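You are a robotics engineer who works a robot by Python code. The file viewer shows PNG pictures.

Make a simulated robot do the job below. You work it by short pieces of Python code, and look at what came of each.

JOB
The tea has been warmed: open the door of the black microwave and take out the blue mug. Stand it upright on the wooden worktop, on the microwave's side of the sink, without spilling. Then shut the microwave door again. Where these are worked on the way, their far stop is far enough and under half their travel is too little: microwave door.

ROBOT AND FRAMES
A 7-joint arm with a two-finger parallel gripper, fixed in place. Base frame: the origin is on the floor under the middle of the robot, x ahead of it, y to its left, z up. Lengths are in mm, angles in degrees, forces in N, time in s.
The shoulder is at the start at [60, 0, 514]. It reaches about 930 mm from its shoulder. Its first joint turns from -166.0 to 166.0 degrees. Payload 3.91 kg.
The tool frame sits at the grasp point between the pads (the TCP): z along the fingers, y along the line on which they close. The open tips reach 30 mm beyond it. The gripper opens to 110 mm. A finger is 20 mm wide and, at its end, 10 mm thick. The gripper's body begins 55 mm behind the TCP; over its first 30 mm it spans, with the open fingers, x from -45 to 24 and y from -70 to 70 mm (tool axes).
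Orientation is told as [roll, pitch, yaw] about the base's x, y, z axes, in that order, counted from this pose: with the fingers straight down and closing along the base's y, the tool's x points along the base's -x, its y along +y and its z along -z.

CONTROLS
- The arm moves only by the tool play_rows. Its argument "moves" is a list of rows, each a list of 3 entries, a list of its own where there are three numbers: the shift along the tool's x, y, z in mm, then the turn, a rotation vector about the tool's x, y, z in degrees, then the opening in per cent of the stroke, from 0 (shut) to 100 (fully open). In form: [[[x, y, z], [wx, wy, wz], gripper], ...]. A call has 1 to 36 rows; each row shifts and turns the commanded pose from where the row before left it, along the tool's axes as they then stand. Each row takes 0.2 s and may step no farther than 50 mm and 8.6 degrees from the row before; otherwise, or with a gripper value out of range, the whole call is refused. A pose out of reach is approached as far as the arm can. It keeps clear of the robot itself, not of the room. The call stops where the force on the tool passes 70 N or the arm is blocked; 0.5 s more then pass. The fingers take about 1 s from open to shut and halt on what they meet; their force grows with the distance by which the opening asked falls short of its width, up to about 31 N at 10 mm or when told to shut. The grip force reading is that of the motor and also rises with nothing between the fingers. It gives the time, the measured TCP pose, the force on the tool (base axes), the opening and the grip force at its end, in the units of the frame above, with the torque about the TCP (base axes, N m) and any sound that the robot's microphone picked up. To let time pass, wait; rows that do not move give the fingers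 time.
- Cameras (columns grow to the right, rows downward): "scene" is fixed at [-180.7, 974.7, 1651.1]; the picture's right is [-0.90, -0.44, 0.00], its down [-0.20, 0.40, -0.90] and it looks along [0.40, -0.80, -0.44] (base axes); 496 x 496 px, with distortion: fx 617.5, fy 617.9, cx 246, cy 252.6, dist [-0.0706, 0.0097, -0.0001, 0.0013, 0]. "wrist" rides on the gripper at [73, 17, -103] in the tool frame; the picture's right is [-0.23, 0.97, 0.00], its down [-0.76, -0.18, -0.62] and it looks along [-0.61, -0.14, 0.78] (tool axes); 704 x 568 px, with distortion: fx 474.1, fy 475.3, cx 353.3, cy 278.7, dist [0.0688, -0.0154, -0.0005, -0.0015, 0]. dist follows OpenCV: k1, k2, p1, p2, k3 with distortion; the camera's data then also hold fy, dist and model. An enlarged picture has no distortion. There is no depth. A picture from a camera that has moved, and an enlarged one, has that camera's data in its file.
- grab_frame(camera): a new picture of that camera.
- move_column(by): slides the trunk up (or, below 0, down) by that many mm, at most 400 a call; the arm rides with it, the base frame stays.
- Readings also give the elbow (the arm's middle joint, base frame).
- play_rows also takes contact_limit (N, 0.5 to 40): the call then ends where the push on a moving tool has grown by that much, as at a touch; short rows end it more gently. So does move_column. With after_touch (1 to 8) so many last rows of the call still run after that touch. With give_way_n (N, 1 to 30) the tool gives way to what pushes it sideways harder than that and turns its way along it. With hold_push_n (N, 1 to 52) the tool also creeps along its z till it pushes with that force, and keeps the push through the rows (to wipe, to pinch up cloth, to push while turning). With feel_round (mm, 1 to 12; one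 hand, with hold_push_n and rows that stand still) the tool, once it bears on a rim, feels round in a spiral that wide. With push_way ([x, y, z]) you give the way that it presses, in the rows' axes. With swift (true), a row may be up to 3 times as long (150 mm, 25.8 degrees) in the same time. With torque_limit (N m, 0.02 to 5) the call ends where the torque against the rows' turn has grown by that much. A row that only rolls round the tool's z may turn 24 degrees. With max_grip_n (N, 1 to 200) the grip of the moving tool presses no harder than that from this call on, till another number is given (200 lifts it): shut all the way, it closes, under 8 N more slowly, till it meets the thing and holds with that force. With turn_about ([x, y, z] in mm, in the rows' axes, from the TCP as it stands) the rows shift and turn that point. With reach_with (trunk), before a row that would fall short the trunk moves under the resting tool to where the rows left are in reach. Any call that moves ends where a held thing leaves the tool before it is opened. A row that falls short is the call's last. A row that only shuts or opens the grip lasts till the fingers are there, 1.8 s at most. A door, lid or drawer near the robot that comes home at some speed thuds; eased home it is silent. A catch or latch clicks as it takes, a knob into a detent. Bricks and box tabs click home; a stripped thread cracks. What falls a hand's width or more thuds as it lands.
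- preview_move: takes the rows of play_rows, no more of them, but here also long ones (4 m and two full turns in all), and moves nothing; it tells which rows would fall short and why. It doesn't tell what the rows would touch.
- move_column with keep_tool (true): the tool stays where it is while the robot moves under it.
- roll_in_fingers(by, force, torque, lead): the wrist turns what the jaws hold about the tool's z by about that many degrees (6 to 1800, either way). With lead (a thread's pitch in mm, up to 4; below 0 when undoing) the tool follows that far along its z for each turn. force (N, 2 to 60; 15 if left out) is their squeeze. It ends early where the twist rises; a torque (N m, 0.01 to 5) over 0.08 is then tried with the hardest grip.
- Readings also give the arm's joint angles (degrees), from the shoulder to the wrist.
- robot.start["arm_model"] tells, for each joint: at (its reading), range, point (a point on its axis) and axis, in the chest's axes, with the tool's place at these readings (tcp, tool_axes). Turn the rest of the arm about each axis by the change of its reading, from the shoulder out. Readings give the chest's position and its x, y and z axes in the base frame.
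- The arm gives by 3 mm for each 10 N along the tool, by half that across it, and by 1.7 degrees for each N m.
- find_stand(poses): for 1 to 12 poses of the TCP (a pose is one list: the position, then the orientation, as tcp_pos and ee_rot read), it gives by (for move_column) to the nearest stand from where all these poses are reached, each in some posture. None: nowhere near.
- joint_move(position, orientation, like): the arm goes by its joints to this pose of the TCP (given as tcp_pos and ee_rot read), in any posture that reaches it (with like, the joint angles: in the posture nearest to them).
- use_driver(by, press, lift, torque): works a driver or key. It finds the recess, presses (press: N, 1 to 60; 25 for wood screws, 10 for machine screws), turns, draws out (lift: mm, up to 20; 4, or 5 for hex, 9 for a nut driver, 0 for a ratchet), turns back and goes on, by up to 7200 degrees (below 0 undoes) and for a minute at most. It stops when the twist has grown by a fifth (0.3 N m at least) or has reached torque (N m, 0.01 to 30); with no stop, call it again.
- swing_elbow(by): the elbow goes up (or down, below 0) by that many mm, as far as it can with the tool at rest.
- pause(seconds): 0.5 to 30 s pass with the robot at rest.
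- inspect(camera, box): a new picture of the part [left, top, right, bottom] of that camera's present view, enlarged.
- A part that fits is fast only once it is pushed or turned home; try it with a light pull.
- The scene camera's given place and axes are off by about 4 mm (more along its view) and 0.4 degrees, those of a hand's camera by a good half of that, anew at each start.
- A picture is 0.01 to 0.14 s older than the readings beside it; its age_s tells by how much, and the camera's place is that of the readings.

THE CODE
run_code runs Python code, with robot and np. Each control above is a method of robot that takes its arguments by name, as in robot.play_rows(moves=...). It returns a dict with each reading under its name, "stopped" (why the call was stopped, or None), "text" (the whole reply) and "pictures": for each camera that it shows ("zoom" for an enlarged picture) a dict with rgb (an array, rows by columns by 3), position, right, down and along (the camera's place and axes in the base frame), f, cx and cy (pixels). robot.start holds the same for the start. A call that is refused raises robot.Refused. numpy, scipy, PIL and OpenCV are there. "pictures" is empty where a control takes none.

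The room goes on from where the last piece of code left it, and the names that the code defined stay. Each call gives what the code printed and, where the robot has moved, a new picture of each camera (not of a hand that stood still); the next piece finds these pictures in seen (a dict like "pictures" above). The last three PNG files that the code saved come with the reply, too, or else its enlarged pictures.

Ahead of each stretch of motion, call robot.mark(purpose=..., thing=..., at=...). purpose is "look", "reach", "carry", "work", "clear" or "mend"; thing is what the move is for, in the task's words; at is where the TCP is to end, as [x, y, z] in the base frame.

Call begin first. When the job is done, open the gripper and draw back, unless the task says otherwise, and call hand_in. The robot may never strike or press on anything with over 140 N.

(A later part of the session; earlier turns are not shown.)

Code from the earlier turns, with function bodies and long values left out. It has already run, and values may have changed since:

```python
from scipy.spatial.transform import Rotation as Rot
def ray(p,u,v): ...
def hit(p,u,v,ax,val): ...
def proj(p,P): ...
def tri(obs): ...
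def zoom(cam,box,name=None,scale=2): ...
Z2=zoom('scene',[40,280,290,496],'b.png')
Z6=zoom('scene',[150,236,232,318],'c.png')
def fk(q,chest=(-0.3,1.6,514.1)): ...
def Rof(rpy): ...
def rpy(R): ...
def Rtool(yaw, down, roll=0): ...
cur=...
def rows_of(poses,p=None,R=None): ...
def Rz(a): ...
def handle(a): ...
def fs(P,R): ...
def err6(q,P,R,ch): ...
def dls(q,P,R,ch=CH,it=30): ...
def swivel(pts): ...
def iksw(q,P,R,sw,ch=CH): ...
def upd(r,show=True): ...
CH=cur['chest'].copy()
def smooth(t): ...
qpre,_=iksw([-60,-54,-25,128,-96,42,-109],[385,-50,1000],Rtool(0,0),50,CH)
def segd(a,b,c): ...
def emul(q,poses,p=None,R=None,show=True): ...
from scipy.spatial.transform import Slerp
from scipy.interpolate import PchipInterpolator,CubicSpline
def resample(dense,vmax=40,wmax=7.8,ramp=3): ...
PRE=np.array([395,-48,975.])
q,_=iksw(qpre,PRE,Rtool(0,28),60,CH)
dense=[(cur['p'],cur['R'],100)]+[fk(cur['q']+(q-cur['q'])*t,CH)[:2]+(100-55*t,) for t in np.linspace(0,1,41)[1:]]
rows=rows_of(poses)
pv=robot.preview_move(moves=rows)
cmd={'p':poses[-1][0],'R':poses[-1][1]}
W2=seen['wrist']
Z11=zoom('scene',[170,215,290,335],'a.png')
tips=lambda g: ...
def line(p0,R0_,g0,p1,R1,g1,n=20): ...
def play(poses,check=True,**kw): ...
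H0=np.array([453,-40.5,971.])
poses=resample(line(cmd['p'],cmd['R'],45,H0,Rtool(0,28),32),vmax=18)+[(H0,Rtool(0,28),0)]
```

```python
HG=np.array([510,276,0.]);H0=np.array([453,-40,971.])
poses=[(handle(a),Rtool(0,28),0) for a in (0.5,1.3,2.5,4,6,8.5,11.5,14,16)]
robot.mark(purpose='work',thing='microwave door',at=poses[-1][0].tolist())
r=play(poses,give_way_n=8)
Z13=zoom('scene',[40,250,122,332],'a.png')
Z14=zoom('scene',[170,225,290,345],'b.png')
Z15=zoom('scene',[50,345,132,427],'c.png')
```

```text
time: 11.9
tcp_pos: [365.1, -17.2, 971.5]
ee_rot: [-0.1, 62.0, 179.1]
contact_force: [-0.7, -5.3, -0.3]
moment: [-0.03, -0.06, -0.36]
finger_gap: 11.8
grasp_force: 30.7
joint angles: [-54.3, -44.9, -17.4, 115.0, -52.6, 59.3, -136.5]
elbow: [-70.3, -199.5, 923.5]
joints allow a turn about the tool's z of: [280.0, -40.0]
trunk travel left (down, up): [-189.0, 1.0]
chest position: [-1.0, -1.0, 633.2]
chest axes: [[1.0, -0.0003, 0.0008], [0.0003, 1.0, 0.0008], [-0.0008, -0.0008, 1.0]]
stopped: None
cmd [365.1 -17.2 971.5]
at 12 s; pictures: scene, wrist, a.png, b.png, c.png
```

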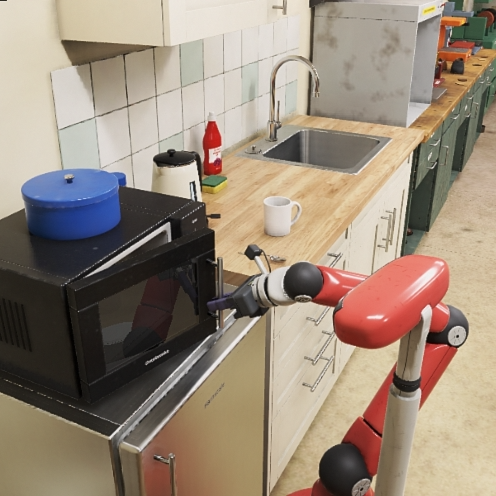

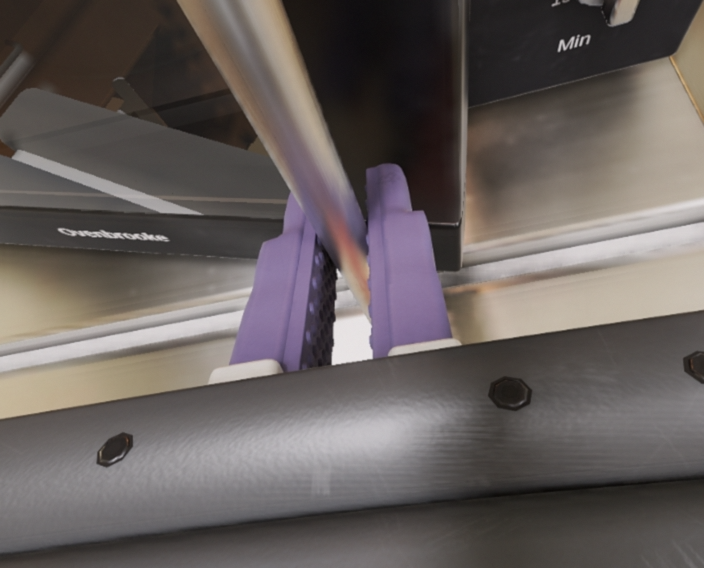

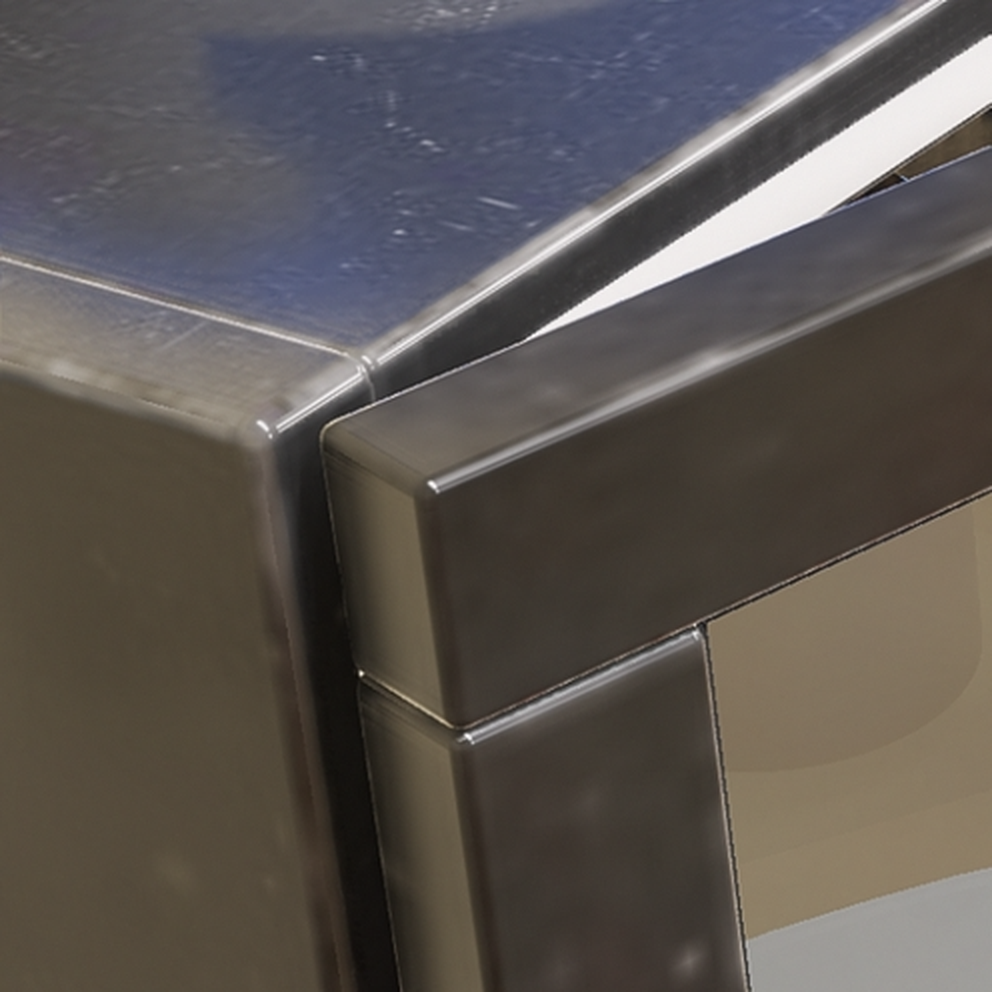

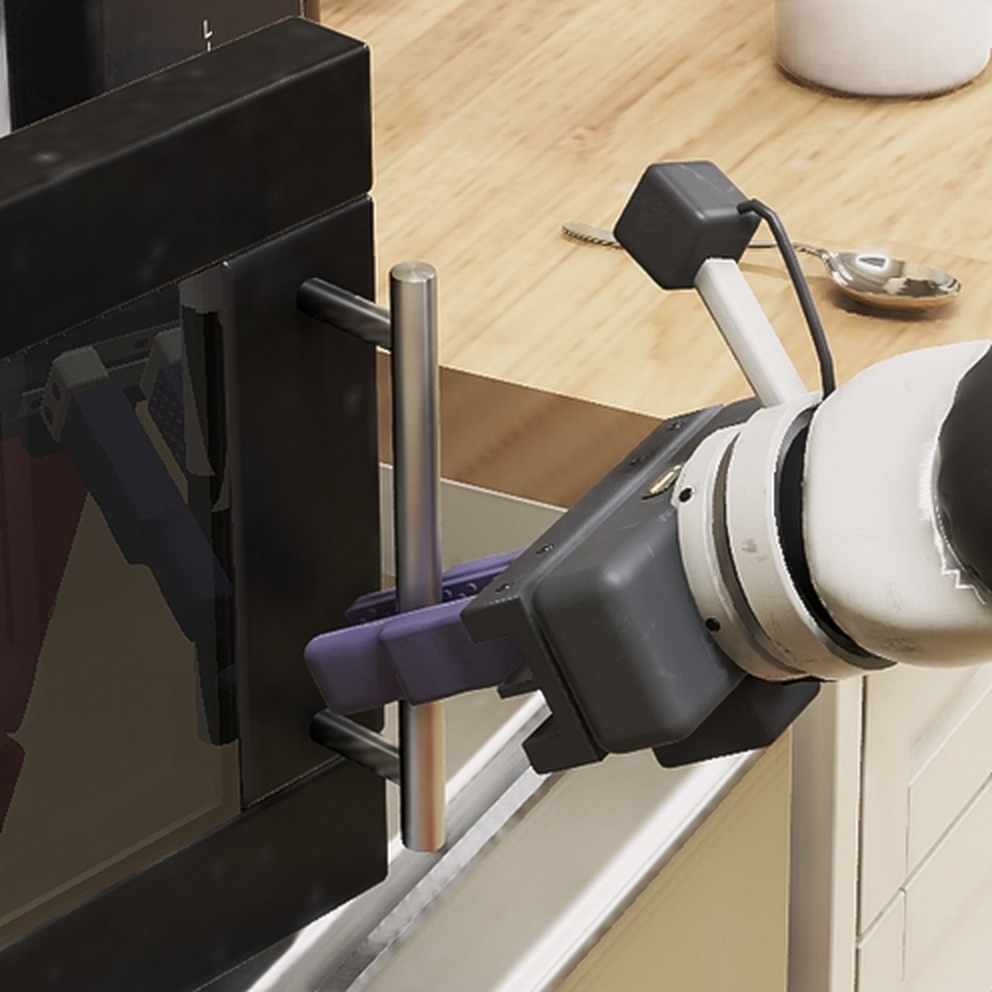

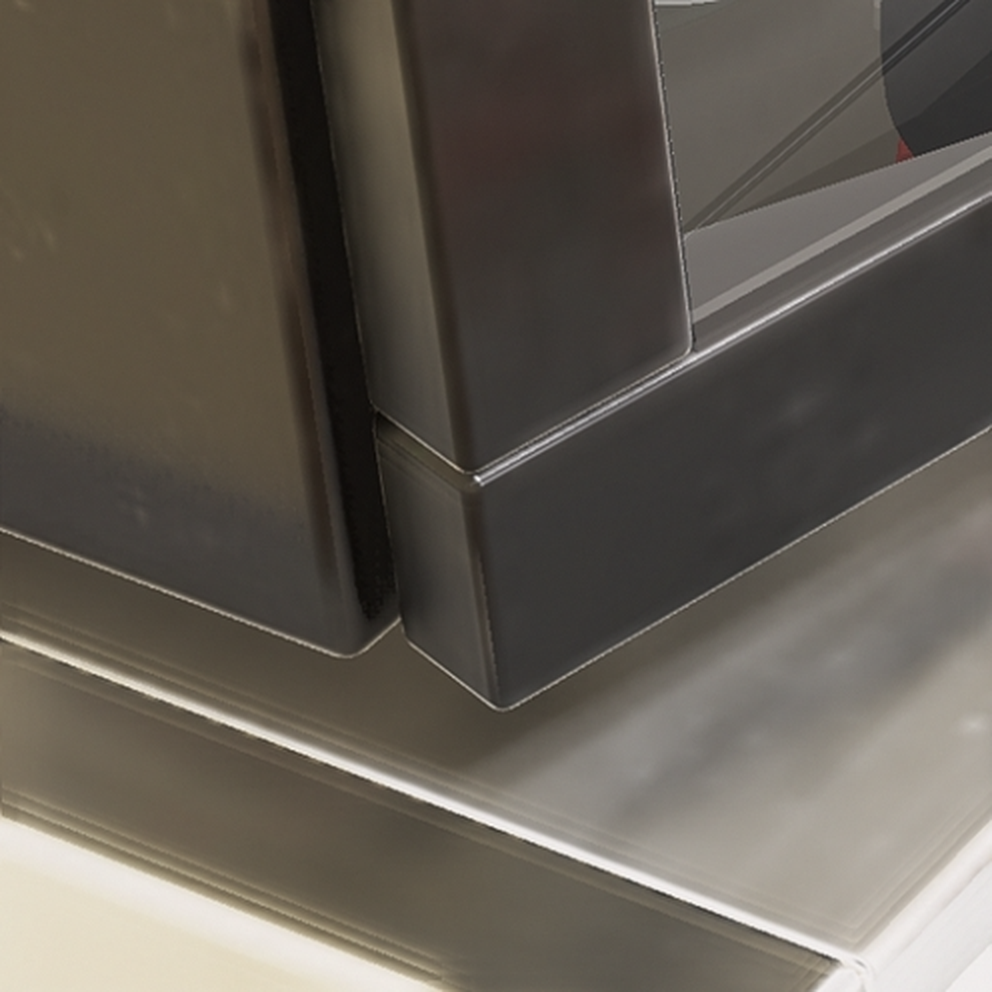

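```python
bt=hit(Z6,485/2,116/2,0,454.3);ZT=bt[2];print('bar top closed',bt)
b1=hit(Z14,412/2,271/2,2,ZT);print('now',b1)
print('hinge',hit(Z15,500/2,710/2,0,492.5),hit(Z13,456/2,730/2,0,492.5))
HG=np.array([492.5,279,0.]);H0=np.array([453,-39.5,971.])
def doorang(b):
    v=(b-HG)[:2];v0=(bt-HG)[:2];return np.degrees(np.arctan2(v0[1]*v[0]-v0[0]*v[1],v@v0)),np.linalg.norm(v),np.linalg.norm(v0)
print(doorang(b1),handle(doorang(b1)[0]))
for nm,yf in dict(a=lambda a:np.interp(a,[16,60,85,110],[0,0,-3,-25]),b=lambda a:np.interp(a,[16,60,90,110],[0,-5,-10,-25]),c=lambda a:np.interp(a,[16,60,90,110],[0,-9,-14,-25]),d=lambda a:np.interp(a,[16,60,90,110],[0,-13,-18,-25]),e=lambda a:np.interp(a,[16,60,90,110],[0,-25,-15,-22])).items():
    poses=[(handle(a),Rtool(yf(a),28),0) for a in range(20,111,5)]
    print(nm,robot.preview_move(moves=rows_of(poses,cmd['p'],cmd['R']))['text'][:200])
yf=lambda a:np.interp(a,[16,60,90,110],[0,-5,-10,-25])
_=emul(cur['q'],[(handle(a),Rtool(yf(a),28),0) for a in range(20,111,10)])
```

```text
bar top closed [ 454.3  -42.5 1080.5]
now [ 369.1  -19.  1080.5]
hinge [492.5 278.8 874.1] [ 492.5  278.5 1083.1]
(np.float64(15.718762473632225), np.float64(322.5256865035189), np.float64(323.7836415957606)) [368.2 -16.9 971. ]
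a every row is in reach
b every row is in reach
c every row is in reach
d every row is in reach
e every row is in reach
[346.4  -6.8 971. ] [ -53.4  -46.5  -13.8  116.3  -51.6   61.4 -135.4] e 0 elbow [ -79.  -203.1  919. ] wrist [ 165.5   -5.4 1067.2] post 266
[299.   22.9 971. ] [ -50.5  -47.9   -4.2  117.9  -49.    66.8 -130.5] e 0 elbow [ -98.2 -196.6  913.5] wrist [ 118.1   27.9 1067.3] post 215
[257.5  60.4 971. ] [ -47.9  -47.3    5.5  117.7  -45.9   71.8 -124.9] e 0 elbow [-109.6 -182.6  916.2] wrist [  76.7   69.  1067.3] post 160
[223.1 104.5 971. ] [ -45.   -44.5   15.1  115.7  -43.1   76.2 -118.9] e 0 elbow [-113.7 -160.3  927. ] wrist [  42.5  116.7 1067.3] post 107
[196.9 154.  971. ] [ -41.4  -39.9   24.8  111.9  -41.3   80.2 -112.7] e 0 elbow [-110.5 -129.4  943.8] wrist [  16.6  169.7 1067.3] post 63
[179.7 207.2 971. ] [ -36.2  -33.4   35.4  106.4  -41.    84.4 -106. ] e 0 elbow [-98.1 -88.9 964. ] wrist [  -0.1  228.2 1067.3] post 33
[172.  262.6 971. ] [-29.3 -25.2  47.7  99.3 -43.1  89.5 -99.2] e 0 elbow [-72.2 -42.4 984.2] wrist [  -7.1  288.8 1067.3] post 22
[174.  318.5 971. ] [-19.  -13.6  66.5  90.8 -49.8  97.4 -91.4] e 0 elbow [ -20.3    8.8 1002.1] wrist [  -4.2  349.9 1067.3] post 43
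[185.7 373.2 971. ] [ 27.8 -19.2 103.4  77.3 -43.9  99.4 -93.8] e 0 elbow [-38.9  93.9 985.3] wrist [  13.1  427.6 1067.3] post 58
[206.7 425.1 971. ] [  51.7  -32.4  110.4   59.7  -32.7  102.6 -101. ] e 0 elbow [-42.8 188.  943.9] wrist [  42.7  501.5 1067.3] post 141
at 12 s; pictures: scene, wrist
```

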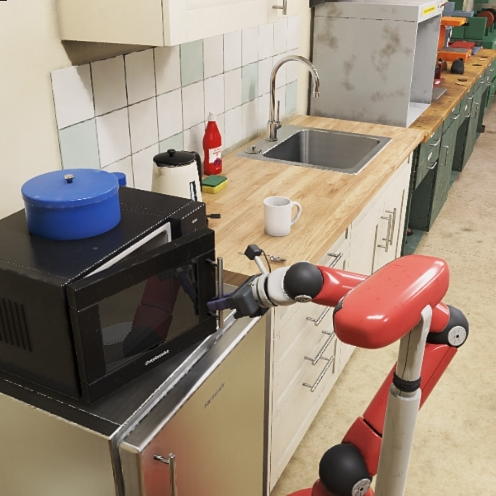

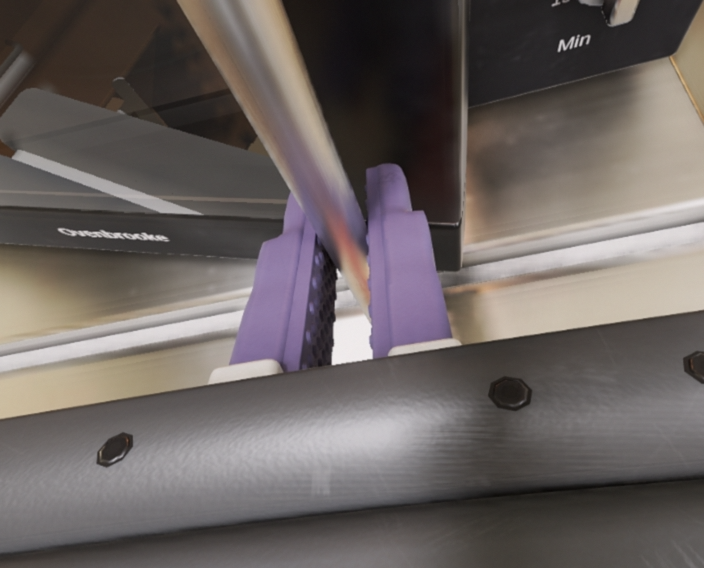

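```python
def boxpts(lo,hi,step=6):
    g=[np.linspace(l,h,max(2,int(np.ceil((h-l)/step))+1)) for l,h in zip(lo,hi)]
    P=np.stack(np.meshgrid(*g,indexing='ij'),-1).reshape(-1,3)
    m=np.any((np.abs(P-lo)<1e-6)|(np.abs(P-hi)<1e-6),1);return P[m]
_u=np.random.default_rng(0).normal(size=(300,3));_u/=np.linalg.norm(_u,axis=1)[:,None]
_th=np.linspace(0,2*np.pi,24,endpoint=False)
BODY={'body':np.vstack([boxpts([-24,-63,-103],[24,63,-55]),boxpts([-48,-28,-115],[-24,28,-55])]),
      'cam':np.array([81,19,-113])+_u*23,
      'wrist':np.vstack([np.array([0,0,-205])+_u*52]+[np.c_[rr*np.cos(_th),rr*np.sin(_th),_th*0+z] for z,rr in ((-105,38),(-120,38),(-135,42),(-150,45),(-170,46))])}
def handpts(P,R,gp):
    g=gp*1.1/2
    f=np.vstack([boxpts([-10,g,5],[10,g+10,30],4),boxpts([-10,g,-55],[10,g+16,6],4)])
    d=dict(BODY);d['fR']=f;d['fL']=f*[1,-1,1]
    return {k:v@R.T+np.array(P) for k,v in d.items()}
def sdbox(P,lo,hi):
    d=np.maximum(np.array(lo)-P,P-np.array(hi));return np.linalg.norm(np.maximum(d,0),axis=1)+np.minimum(d.max(1),0)
def doorclear(P,R,gp,a):
    out={}
    for k,v in handpts(P,R,gp).items():
        L=(v-HG)@Rz(a).T+HG
        dd=sdbox(L,[492.5,-68,874],[523,279,1123]).min()
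        db=(np.linalg.norm(np.c_[L[:,0]-454.5,L[:,1]+39.5,L[:,2]-np.clip(L[:,2],912,1081)],axis=1)-6).min()
        dp=min((np.linalg.norm(np.c_[L[:,0]-np.clip(L[:,0],454,493),L[:,1]+39.5,L[:,2]-zz],axis=1)-5).min() for zz in (932,1061))
        out[k+'-door']=dd;out[k+'-bar']=db;out[k+'-post']=dp
    return [(k,round(float(v))) for k,v in sorted(out.items(),key=lambda x:x[1])[:4]]
def dirv(y): return np.array([np.cos(np.radians(y)),np.sin(np.radians(y)),0])
def exitkeys(A,y0):
    B=handle(A);K=[]
    for back,left,yaw,g in ((0,3,y0,20),(20,3,y0+8,22),(42,5,y0+18,22),(52,25,y0+35,22)):
        K.append((B-dirv(yaw)*back+dirv(yaw+90)*left,Rtool(yaw,28),g))
    K+= [(np.array([100,B[1]-10,971]),Rtool(62,28),22),(np.array([105,240,971]),Rtool(65,26),25),(np.array([160,170,975]),Rtool(45,20),50),(np.array([280,100,985]),Rtool(20,10),100)]
    return K
for A in (90,100,110):
    y0=88-A
    yf=lambda a:np.interp(a,[16,60,80,A],[0,-8,-8,y0])
    poses=[(handle(a),Rtool(yf(a),28),0) for a in range(20,A+1,5)];n=len(poses)
    K=exitkeys(A,y0)
    print(A,n,robot.preview_move(moves=rows_of(poses+K,cmd['p'],cmd['R']))['text'][:200])
    for k in K: print(k[0],doorclear(*k,A))
```

```text
90 15 would fall short: row 19, 20, 21, 22, 23 (row 19: the arm would meet the robot's body; short by 5.0 mm and 6.0 degrees; another posture of the arm reaches the last pose; with reach_with the robot look
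[174.1 321.5 971. ] [('fR-bar', 1), ('fL-bar', 9), ('body-door', 10), ('fR-door', 15)]
[153.8 319.4 971. ] [('fR-bar', 2), ('fL-bar', 11), ('fR-door', 11), ('fR-post', 11)]
[132.2 311.7 971. ] [('fR-bar', 6), ('fR-door', 7), ('fL-bar', 15), ('fR-post', 17)]
[116.8 311.1 971. ] [('fR-bar', 14), ('fR-door', 15), ('fR-post', 26), ('body-door', 28)]
[100.  308.5 971. ] [('body-door', 8), ('fR-door', 26), ('fR-bar', 35), ('cam-door', 36)]
[105 240 971] [('fR-door', 6), ('fL-door', 40), ('fR-post', 45), ('fR-bar', 62)]
[160 170 975] [('fL-door', 30), ('fL-post', 67), ('fR-door', 76), ('body-door', 89)]
[280 100 985] [('fL-door', 77), ('body-door', 106), ('fL-post', 137), ('body-post', 143)]
100 17 every row is in reach
[186.3 376.1 971. ] [('fR-bar', 1), ('fL-bar', 9), ('body-door', 10), ('fR-door', 15)]
[166.  377.6 971. ] [('fR-bar', 2), ('fL-bar', 11), ('fR-door', 11), ('fR-post', 11)]
[143.4 373.8 971. ] [('fR-bar', 6), ('fR-door', 7), ('fL-bar', 15), ('fR-post', 17)]
[128.1 375.9 971. ] [('fR-bar', 14), ('fR-door', 15), ('fR-post', 26), ('body-door', 28)]
[100.  363.2 971. ] [('body-door', 11), ('fR-door', 28), ('cam-door', 36), ('fR-bar', 46)]
[105 240 971] [('fR-door', 49), ('fL-door', 53), ('fR-post', 87), ('fL-post', 95)]
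[160 170 975] [('fL-door', 87), ('fL-post', 119), ('fR-door', 124), ('body-door', 139)]
[280 100 985] [('fL-door', 111), ('body-door', 153), ('fL-post', 184), ('body-post', 194)]
110 19 every row is in reach
[207.8 427.8 971. ] [('fR-bar', 1), ('fL-bar', 9), ('body-door', 10), ('fR-door', 15)]
[188.  432.8 971. ] [('fR-bar', 2), ('fL-bar', 11), ('fR-door', 11), ('fR-post', 11)]
[165.2 433.  971. ] [('fR-bar', 6), ('fR-door', 7), ('fL-bar', 15), ('fR-post', 17)]
[150.4 437.7 971. ] [('fR-bar', 14), ('fR-door', 15), ('fR-post', 26), ('body-door', 28)]
[100.  415.1 971. ] [('body-door', 24), ('fR-door', 39), ('cam-door', 48), ('fR-bar', 67)]
[105 240 971] [('fL-door', 107), ('fR-door', 109), ('fR-post', 139), ('fL-post', 142)]
[160 170 975] [('fL-door', 141), ('fR-door', 169), ('fL-post', 173), ('body-door', 198)]
[280 100 985] [('fL-door', 140), ('body-door', 194), ('fL-post', 228), ('fR-door', 232)]
at 12 s; pictures: scene, wrist
```

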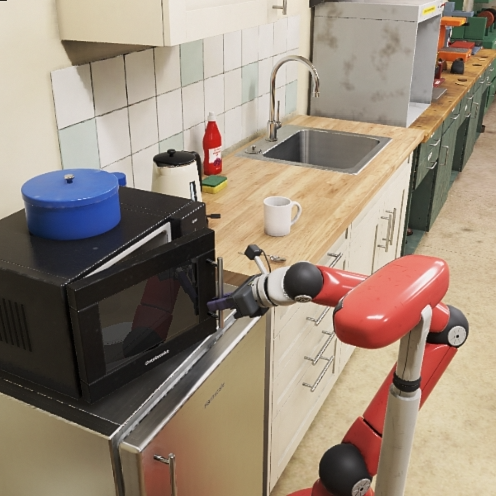

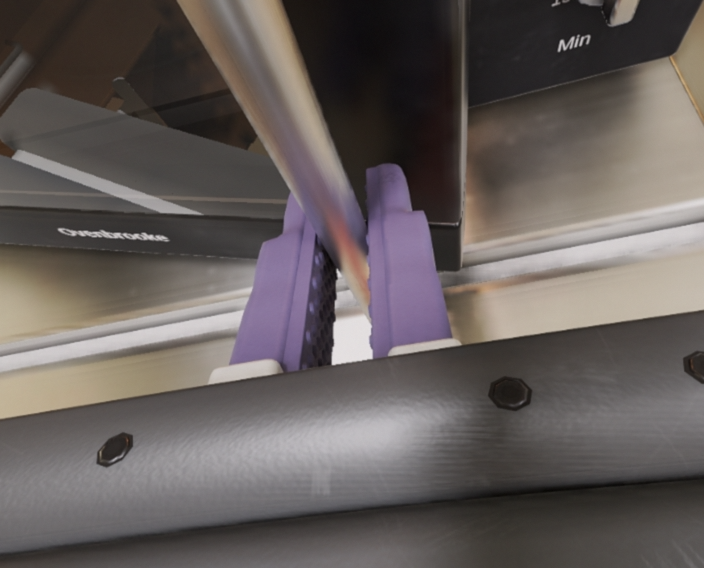

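```python
A=90;yf=lambda a:np.interp(a,[16,60,80,A],[0,-8,-8,-2])
poses=[(handle(a),Rtool(yf(a),28),0) for a in range(20,A+1,5)]
K=exitkeys(90,-2)[:3]+[(np.array([132,345,971.]),Rtool(32,28),15),(np.array([110,370,971.]),Rtool(55,28),10),(np.array([85,340,971.]),Rtool(72,28),10),(np.array([90,240,971.]),Rtool(72,26),10),(np.array([160,170,975.]),Rtool(45,20),50)]
pv=robot.preview_move(moves=rows_of(poses+K,cmd['p'],cmd['R']));print(pv['text'])
for k in K: print(k[0],doorclear(*k,A))
if 'every row' in pv['text']:
    yf=PchipInterpolator([16,60,86],[-0.9,-8,-8])
    dense=[(cmd['p'],cmd['R'],0)]+[(handle(a),Rtool(float(yf(a)),28),0) for a in range(18,87)]
    poses=resample(dense,vmax=20);print(len(poses))
    robot.mark(purpose='work',thing='microwave door',at=poses[-1][0].tolist())
    r=play(poses,max_grip_n=14)
    Z16=zoom('scene',[230,280,446,496],'a.png')
```

```text
every row is in reach
[174.1 321.5 971. ] [('fR-bar', 1), ('fL-bar', 9), ('body-door', 10), ('fR-door', 15)]
[153.8 319.4 971. ] [('fR-bar', 2), ('fL-bar', 11), ('fR-door', 11), ('fR-post', 11)]
[132.2 311.7 971. ] [('fR-bar', 6), ('fR-door', 7), ('fL-bar', 15), ('fR-post', 17)]
[132. 345. 971.] [('body-door', 12), ('fR-bar', 18), ('fR-post', 27), ('cam-door', 36)]
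[110. 370. 971.] [('body-door', 18), ('body-bar', 30), ('cam-door', 40), ('body-post', 49)]
[ 85. 340. 971.] [('body-door', 13), ('cam-door', 39), ('body-bar', 46), ('body-post', 53)]
[ 90. 240. 971.] [('fR-door', 31), ('fL-door', 51), ('fR-post', 63), ('body-door', 64)]
[160. 170. 975.] [('fL-door', 30), ('fL-post', 67), ('fR-door', 76), ('body-door', 89)]
22
time: 17.7
tcp_pos: [171.2, 299.1, 972.4]
ee_rot: [0.0, 61.8, 172.4]
contact_force: [1.8, -1.2, 3.5]
moment: [-0.05, 0.03, -0.14]
finger_gap: 11.8
grasp_force: 15.7
joint angles: [-77.3, -8.7, 20.9, 94.5, -58.6, 105.6, -85.5]
elbow: [42.2, -18.0, 1010.3]
joints allow a turn about the tool's z of: [240.0, -80.0]
trunk travel left (down, up): [-189.0, 1.0]
chest position: [-0.3, 1.8, 635.4]
chest axes: [[1.0, 0.0, 0.0003], [0.0, 1.0, -0.0019], [-0.0003, 0.0019, 1.0]]
cmd [172.  296.2 971. ]
at 18 s; pictures: scene, wrist, a.png
```

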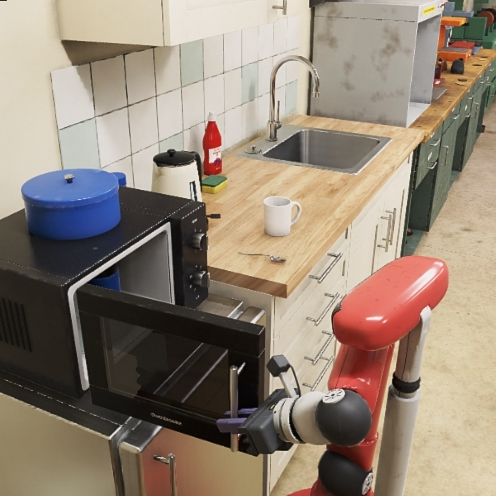

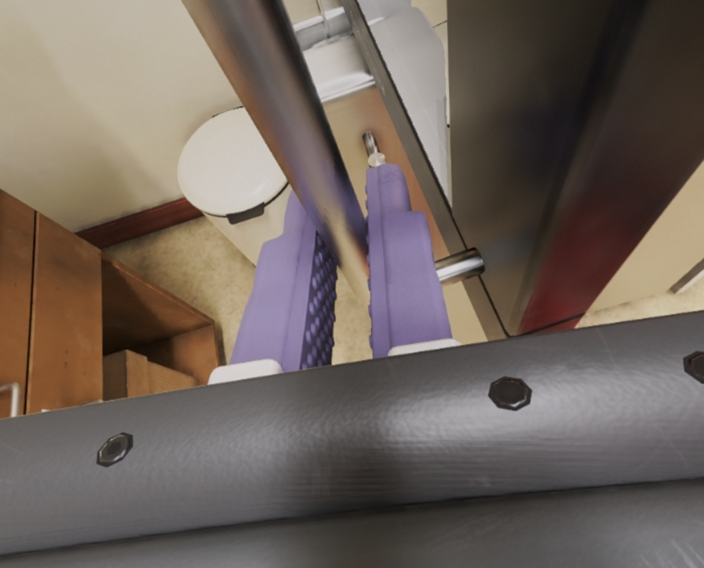

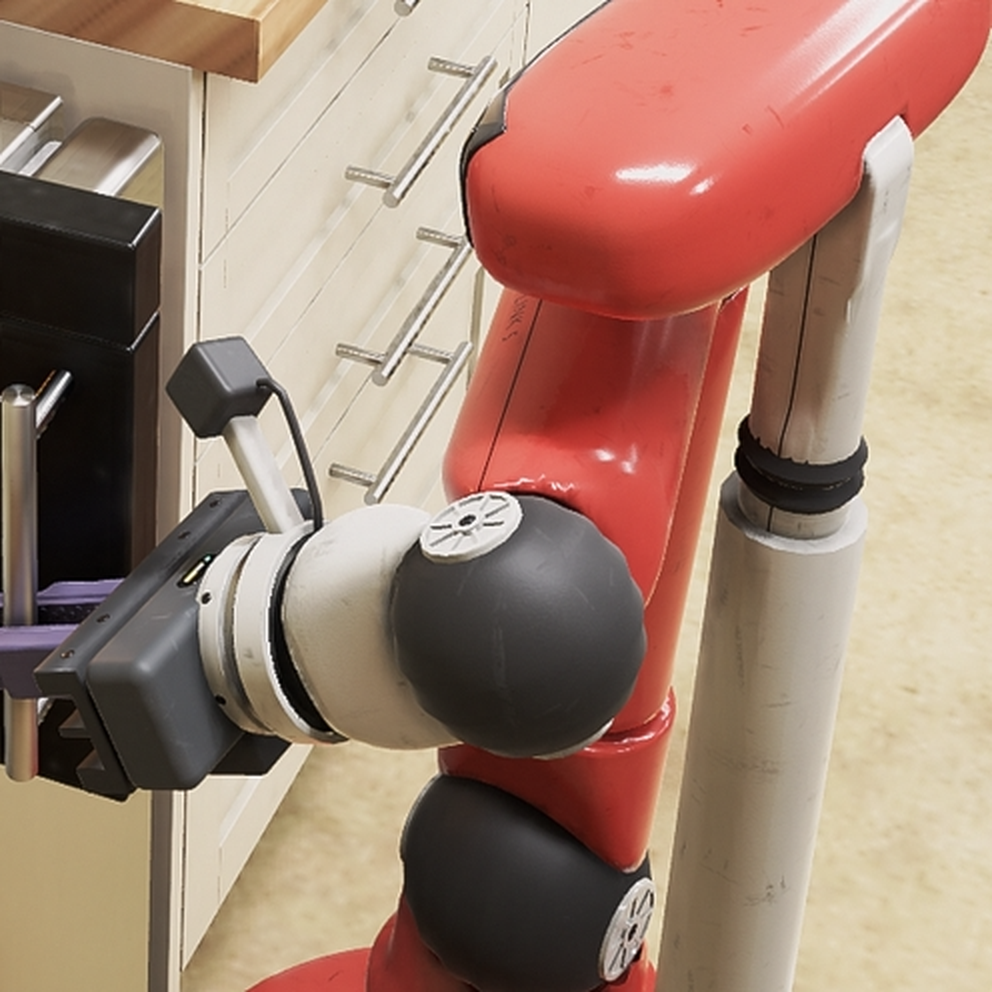

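```python
W3=seen['wrist']
b2=hit(Z16,18/2,394/2,2,ZT);print(b2,doorang(b2))
for uv in [(215,320),(225,365),(100,248),(200,215)]: print(uv,hit(W3,*uv,2,0))
for uv in [(100,250),(0,190),(103,400)]: print(uv,[hit(W3,*uv,2,z) for z in (300,600,900)])
print('door corner',hit(Z16,135/2,245/2,2,1122),hit(Z16,160/2,208/2,2,1122))
Z17=zoom('scene',[60,215,190,345],'a.png')
Z18=zoom('scene',[65,240,147,322],'b.png')
```

```text
[ 174.   297.9 1080.5] (np.float64(86.62569674387615), np.float64(319.0701745878374), np.float64(323.7836415957606))
(215, 320) [622.4 767.4   0. ]
(225, 365) [497.2 755.9   0. ]
(100, 248) [ 951.5 1080.6    0. ]
(200, 215) [953.8 771.9   0. ]
(100, 250) [array([714.8, 861.9, 300. ]), array([484.9, 643. , 600. ]), array([255. , 424.1, 900. ])]
(0, 190) [array([ 961.3, 1102.1,  300. ]), array([637.2, 791.4, 600. ]), array([313.1, 480.7, 900. ])]
(103, 400) [array([396.1, 860.3, 300. ]), array([288., 642., 600.]), array([179.9, 423.7, 900. ])]
door corner [ 150.6  255.8 1122. ] [ 152.6  231.3 1122. ]
at 18 s; pictures: a.png, b.png
```

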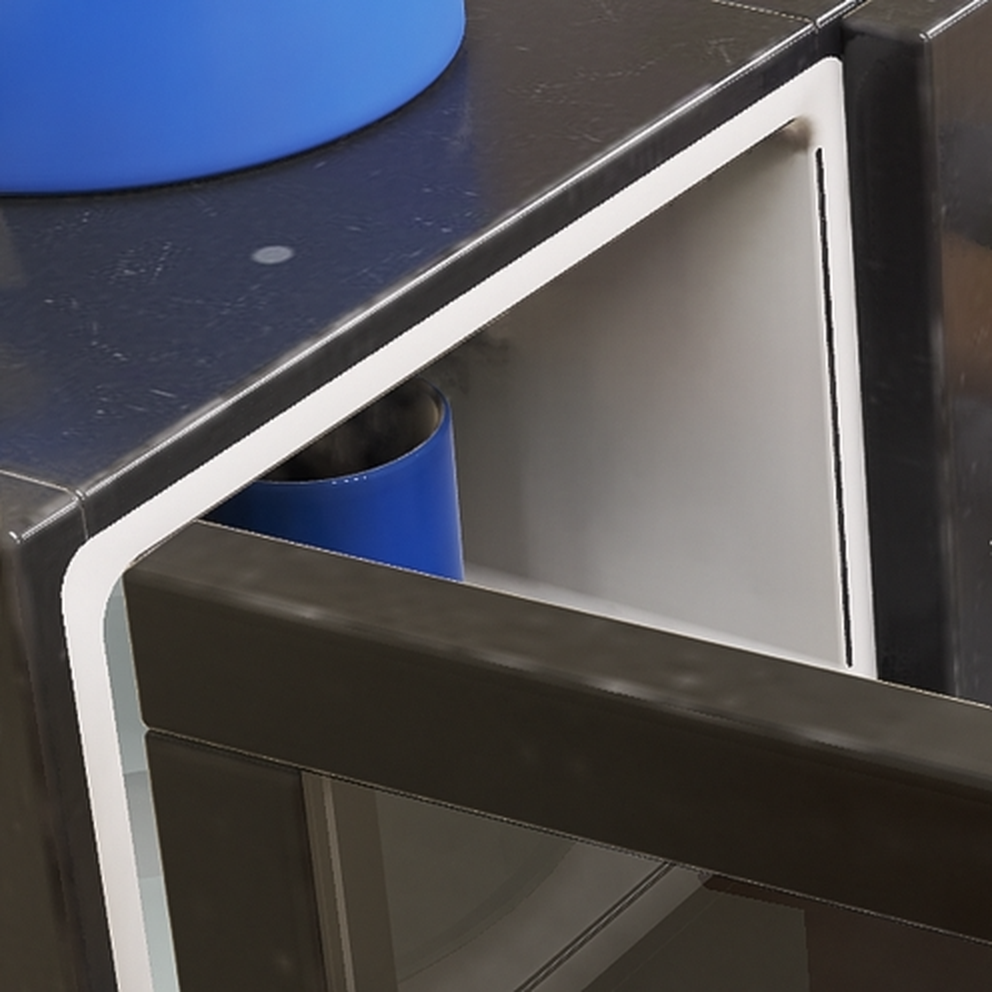

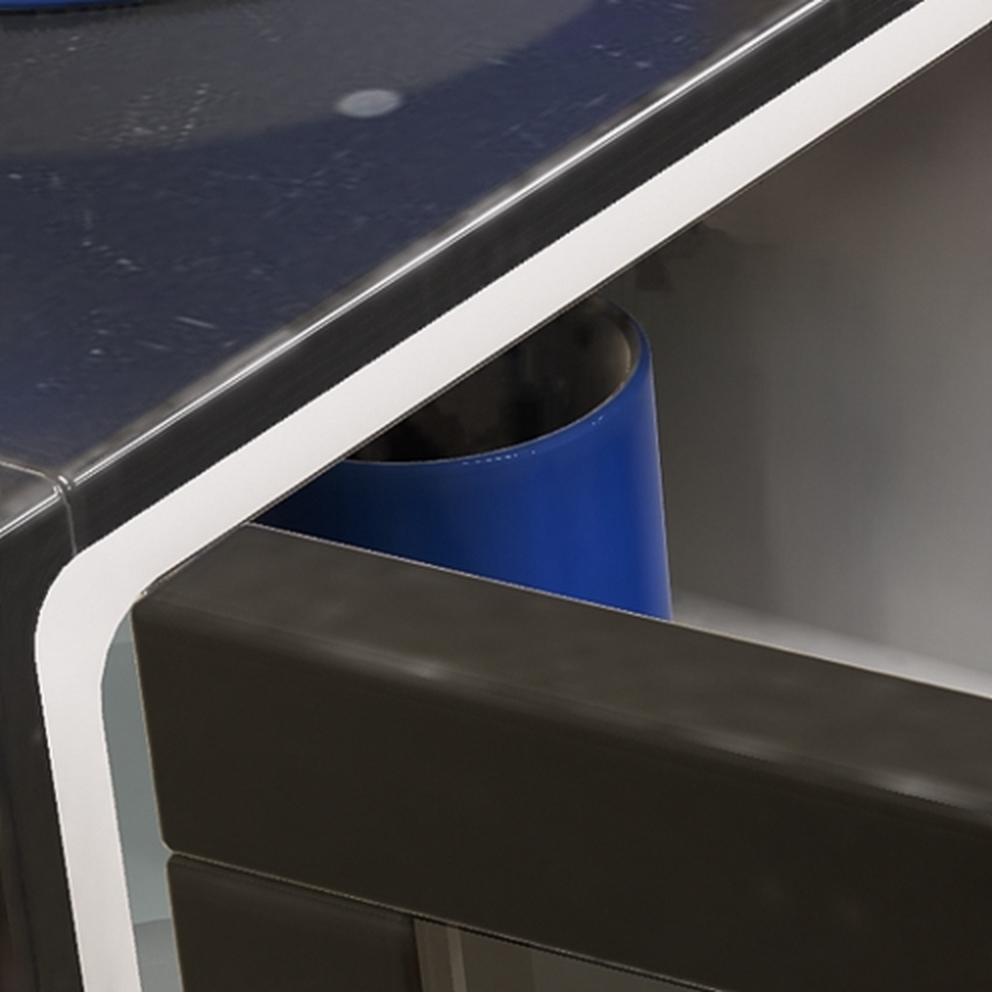

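```python
yf=PchipInterpolator([86,95,110],[-8,-11,-25])
dense=[(cmd['p'],cmd['R'],0)]+[(handle(a),Rtool(float(yf(a)),28),0) for a in range(87,111)]
poses=resample(dense,vmax=6,ramp=1);print(len(poses))
robot.mark(purpose='work',thing='microwave door',at=poses[-1][0].tolist())
r=play(poses,contact_limit=7)
Z19=zoom('scene',[150,326,320,496],'a.png')
```

```text
23
time: 21.6
tcp_pos: [183.2, 372.7, 971.1]
ee_rot: [0.1, 62.0, 166.1]
contact_force: [2.7, -1.4, 3.5]
moment: [0.0, 0.03, -0.08]
finger_gap: 11.9
grasp_force: 16.0
joint angles: [-77.3, 6.1, 22.6, 79.8, -63.9, 112.8, -82.7]
elbow: [62.4, 76.1, 1004.0]
joints allow a turn about the tool's z of: [250.0, -90.0]
trunk travel left (down, up): [-190.0, 0.0]
chest position: [-0.2, 2.2, 635.5]
chest axes: [[1.0, 0.0, 0.0001], [0.0, 1.0, -0.0025], [-0.0001, 0.0025, 1.0]]
stopped in row 15: the force on the tool changed by as much as was asked; the commanded pose now lies on the row's line, as far along as the tool got
stopped: stopped in row 15: the force on the tool changed by as much as was asked; the commanded pose now lies on the row's line, as far along as the tool got
cmd [183.2 372.7 971.1]
at 22 s; pictures: scene, wrist, a.png
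```

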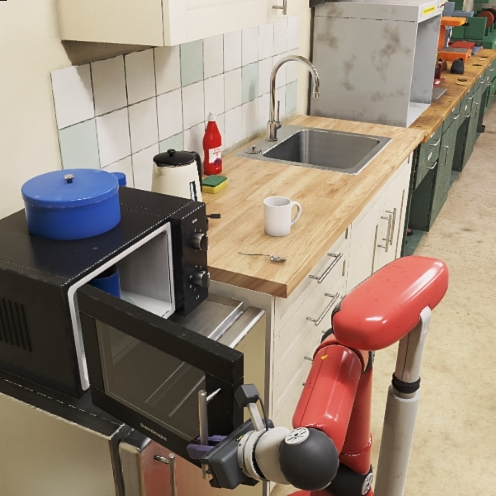

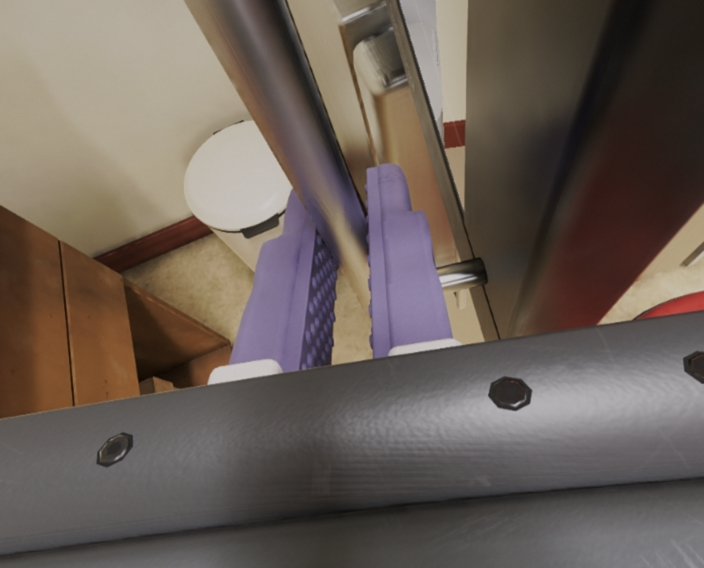

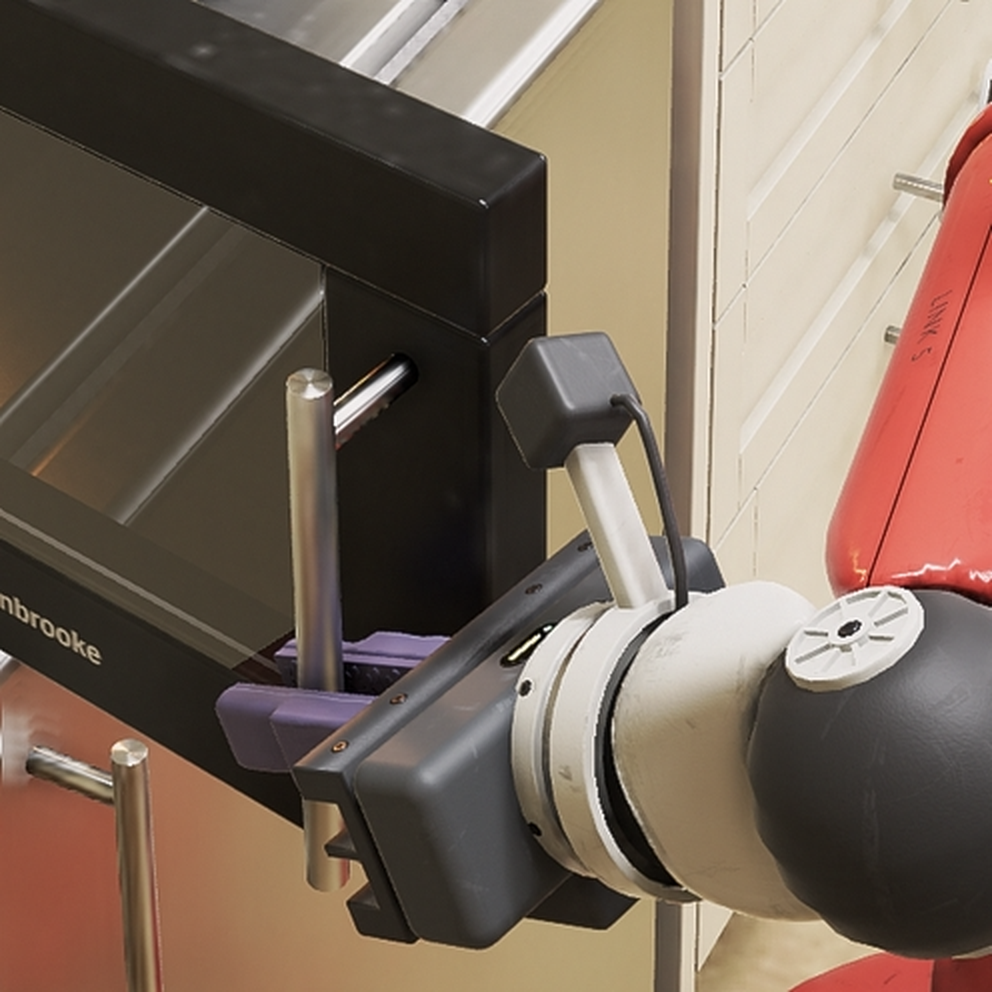

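```python
b3=hit(Z19,309/2,382/2,2,ZT);print(b3,doorang(b3))
GRIP_OPEN=(cur['pm'].copy(),cur['Rm'].copy(),cur['q'].copy());W4=seen['wrist']
# the commanded pose lies on the arc
cmd['p']=handle(99.8);cmd['R']=Rtool(float(yf(99.8)),28);print(cmd['p'],yf(99.8))
Z20=zoom('scene',[70,215,190,335],'a.png')
Z21=zoom('scene',[70,250,152,332],'b.png')
print('cavity top',hit(Z17,795/2,120/2,0,522),hit(Z17,400/2,380/2,0,522),'right',hit(Z17,830/2,600/2,0,522),'left',hit(Z17,125/2,800/2,0,522))
rim=[(340,459),(400,462),(470,457),(540,438),(600,407),(635,370),(641,345),(630,318),(600,295)]
def circ(P):
    P=np.array(P)[:,:2];c=np.linalg.lstsq(np.c_[2*P,np.ones(len(P))],(P**2).sum(1),rcond=None)[0];return c[:2],np.sqrt(c[2]+c[:2]@c[:2])
for z in (980,1000,1020): print(z,circ([hit(Z18,u/2,v/2,2,z) for u,v in rim]))
```

```text
[ 187.2  370.4 1080.5] (np.float64(99.88444518097938), np.float64(318.670928631421), np.float64(323.7836415957606))
[185.4 372.1 971. ] -14.065655088607592
cavity top [ 522.   -46.8 1100.8] [ 522.   137.8 1101.9] right [522.  -48.9 939.9] left [ 522.   255.  1041.9]
980 (array([685. , -14.5]), np.float64(39.680314536551194))
1000 (array([659.2,  15. ]), np.float64(38.49776902807896))
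1020 (array([633.4,  44.5]), np.float64(37.31522351961413))
at 22 s; pictures: a.png, b.png
```

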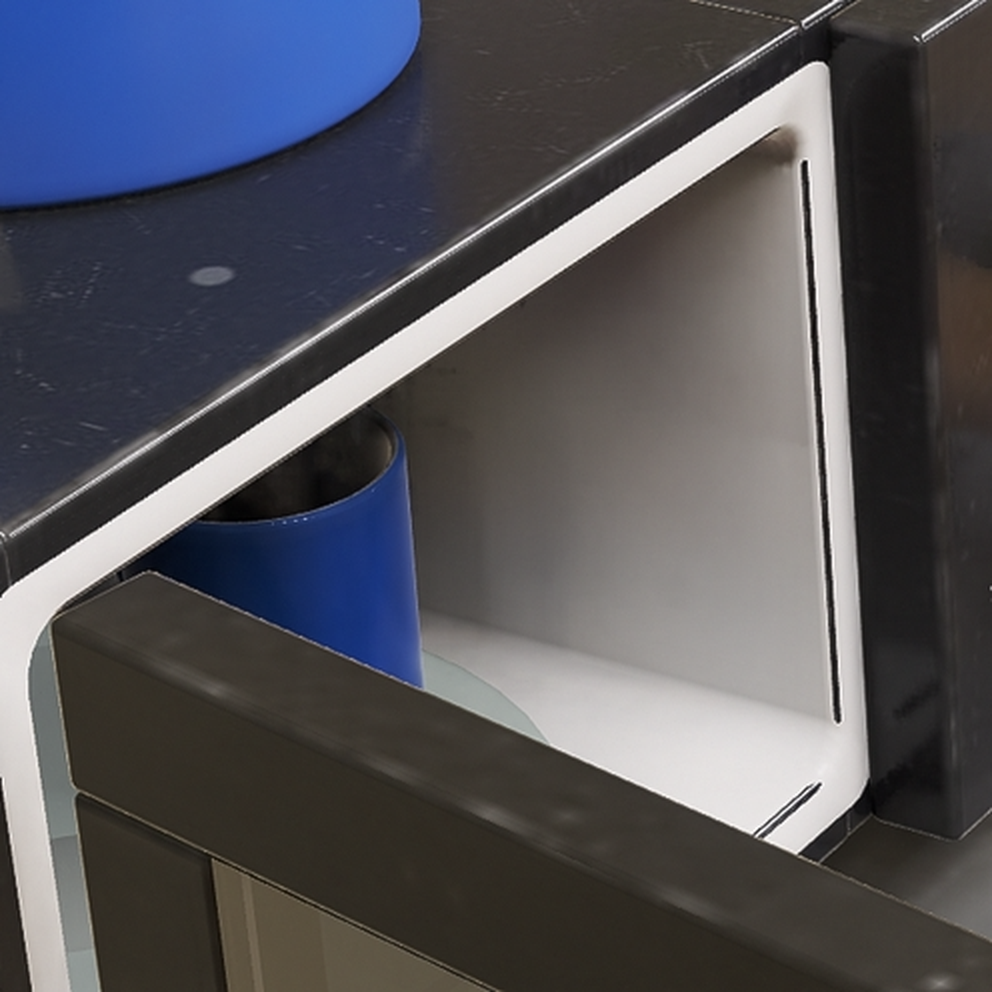

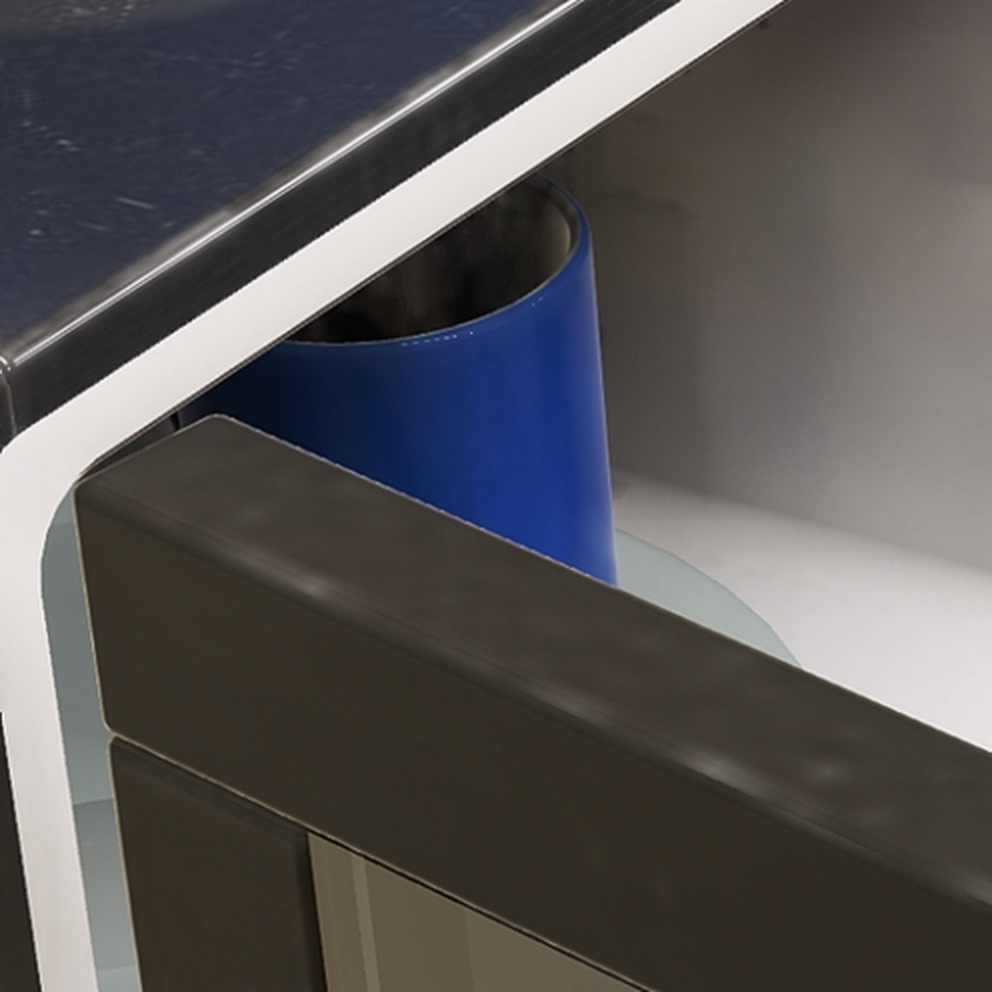

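```python
def spline(keys,n=120):
    # keys: x,y,z,yaw,down,grip
    K=np.array(keys,float)
    d=np.linalg.norm(np.diff(K[:,:3],axis=0),axis=1)+2.5*np.linalg.norm(np.diff(K[:,3:5],axis=0),axis=1)
    S=np.r_[0,np.cumsum(d)];f=PchipInterpolator(S,K)
    return [(k[:3],Rtool(k[3],k[4]),float(np.clip(k[5],0,100))) for k in f(np.linspace(0,S[-1],n))]
B=cmd['p'].copy();y0=float(yf(99.8))
def kk(back,left,yaw,g): return list(B-dirv(yaw)*back+dirv(yaw+90)*left)+[yaw,28,g]
EXIT=[kk(0,0,y0,22),kk(20,0.5,y0+6,22),kk(44,2,y0+16,22),kk(58,18,y0+33,22),[100,360,971,52,28,22],[112,270,975,60,26,30]]
TOMUG=[[112,270,975,60,26,30],[185,170,985,42,19,60],[330,80,995,16,8,100],[490,45,1000,0,0.5,100]]
dense=spline(EXIT+TOMUG[1:])
poses=resample(dense,vmax=38,wmax=7)
print(len(poses))
for p in poses: print(p[0],doorclear(*p,100)[:2])
print(robot.preview_move(moves=rows_of([(B,cmd['R'],22)]+poses,cmd['p'],cmd['R']))['text'])
_=emul(cur['q'],poses[::3]+poses[-1:])
```

```text
27
[177.4 374.  971. ] [('fR-bar', 6), ('fL-bar', 7)]
[163.4 375.4 971. ] [('fR-bar', 5), ('fL-bar', 7)]
[145.8 373.3 971. ] [('fR-door', 6), ('fR-bar', 8)]
[135.9 372.  971. ] [('fR-door', 6), ('fR-bar', 13)]
[129.6 371.2 971. ] [('fR-door', 9), ('fR-bar', 17)]
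[123.9 370.2 971. ] [('fR-door', 11), ('fR-bar', 21)]
[118.2 369.  971. ] [('fR-door', 14), ('fR-bar', 25)]
[112.6 367.8 971. ] [('fR-door', 18), ('fR-bar', 29)]
[107.2 366.2 971. ] [('fR-door', 21), ('body-door', 30)]
[102.4 363.8 971. ] [('fR-door', 25), ('body-door', 28)]
[100.3 355.1 971.1] [('fR-door', 23), ('body-door', 27)]
[104.1 319.  972.5] [('fR-door', 9), ('fR-post', 42)]
[109.4 282.7 974.3] [('fR-door', 10), ('fL-door', 35)]
[120.1 247.8 976.7] [('fL-door', 35), ('fR-door', 42)]
[139.9 217.1 979.7] [('fL-door', 49), ('fR-door', 74)]
[163.4 190.9 982.6] [('fL-door', 66), ('fL-post', 102)]
[189.3 166.1 985.4] [('fL-door', 81), ('fL-post', 118)]
[217.3 142.5 987.9] [('fL-door', 94), ('fL-post', 139)]
[247.1 121.2 990.2] [('fL-door', 104), ('body-door', 149)]
[278.7 102.5 992.3] [('fL-door', 112), ('body-door', 155)]
[311.8  86.8 994.1] [('fL-door', 119), ('body-door', 159)]
[346.4  74.6 995.7] [('fL-door', 124), ('body-door', 159)]
[381.7  64.3 997.1] [('fL-door', 129), ('body-door', 159)]
[417.4  55.9 998.2] [('fL-door', 131), ('body-door', 157)]
[453.5  49.3 999.2] [('fL-door', 132), ('body-door', 153)]
[477.8  46.2 999.8] [('fL-door', 132), ('body-door', 150)]
[ 490.   45. 1000.] [('fL-door', 133), ('body-door', 148)]
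would fall short: row 13, 14, 15, 16, 17 (row 13: the arm would meet the robot's body; short by 20.0 mm and 2.0 degrees; another posture of the arm reaches the last pose; with reach_with the robot looks for a place from which the rows are in reach)
[177.4 374.  971. ] [-77.7   6.   23.1  80.3 -63.8 111.8 -83.1] e 0 elbow [  61.4   74.9 1003.4] wrist [   0.2  411.1 1067.3] post 110
[135.9 372.  971. ] [-79.6  -2.3  25.8  88.9 -61.1  99.6 -88.5] e 0 elbow [  47.6   21.9 1010.1] wrist [ -44.   352.3 1067.3] post 71
[118.2 369.  971. ] [-81.  -12.5  22.5  98.  -56.   80.2 -99.5] e 0 elbow [  38.7  -44.3 1007.7] wrist [ -43.7  288.2 1067.3] post 50
[102.4 363.8 971. ] [ -86.5  -21.5   14.6  105.4  -48.6   61.6 -114.2] e 0 elbow [  44.5 -102.2  996.4] wrist [ -21.4  231.7 1067.3] post 55
[109.4 282.7 974.3] [ -95.5  -37.9    4.9  115.3  -41.7   55.2 -129.8] e 0 elbow [  76.4 -199.6  953.2] wrist [  17.   124.  1065.4] post 83
[163.4 190.9 982.6] [ -89.2  -49.9    4.5  120.3  -46.9   60.5 -128.8] e 0 elbow [  53.9 -262.1  904.5] wrist [  33.5   50.2 1055.8] post 138
[247.1 121.2 990.2] [ -79.1  -54.8   -1.4  124.1  -59.4   58.8 -125.1] e 0 elbow [   7.5 -279.1  881.3] wrist [  73.7   23.4 1039.1] post 186
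[346.4  74.6 995.7] [ -70.   -50.5  -12.6  125.7  -78.    49.9 -114.9] e 0 elbow [ -22.3 -252.1  901.3] wrist [ 148.9   25.7 1020.9] post 245
[453.5  49.3 999.2] [-66.8 -37.8 -26.6 121.6 -99.6  41.7 -96.8] e 0 elbow [  -3.9 -193.2  951. ] wrist [ 248.9   39.  1006.1] post 297
[ 490.   45. 1000.] [ -67.9  -32.6  -32.1  118.8 -106.3   40.1  -90.1] e 0 elbow [  13.5 -169.3  967.3] wrist [ 285.    45.  1001.8] post 304
at 22 s; pictures: scene, wrist
```

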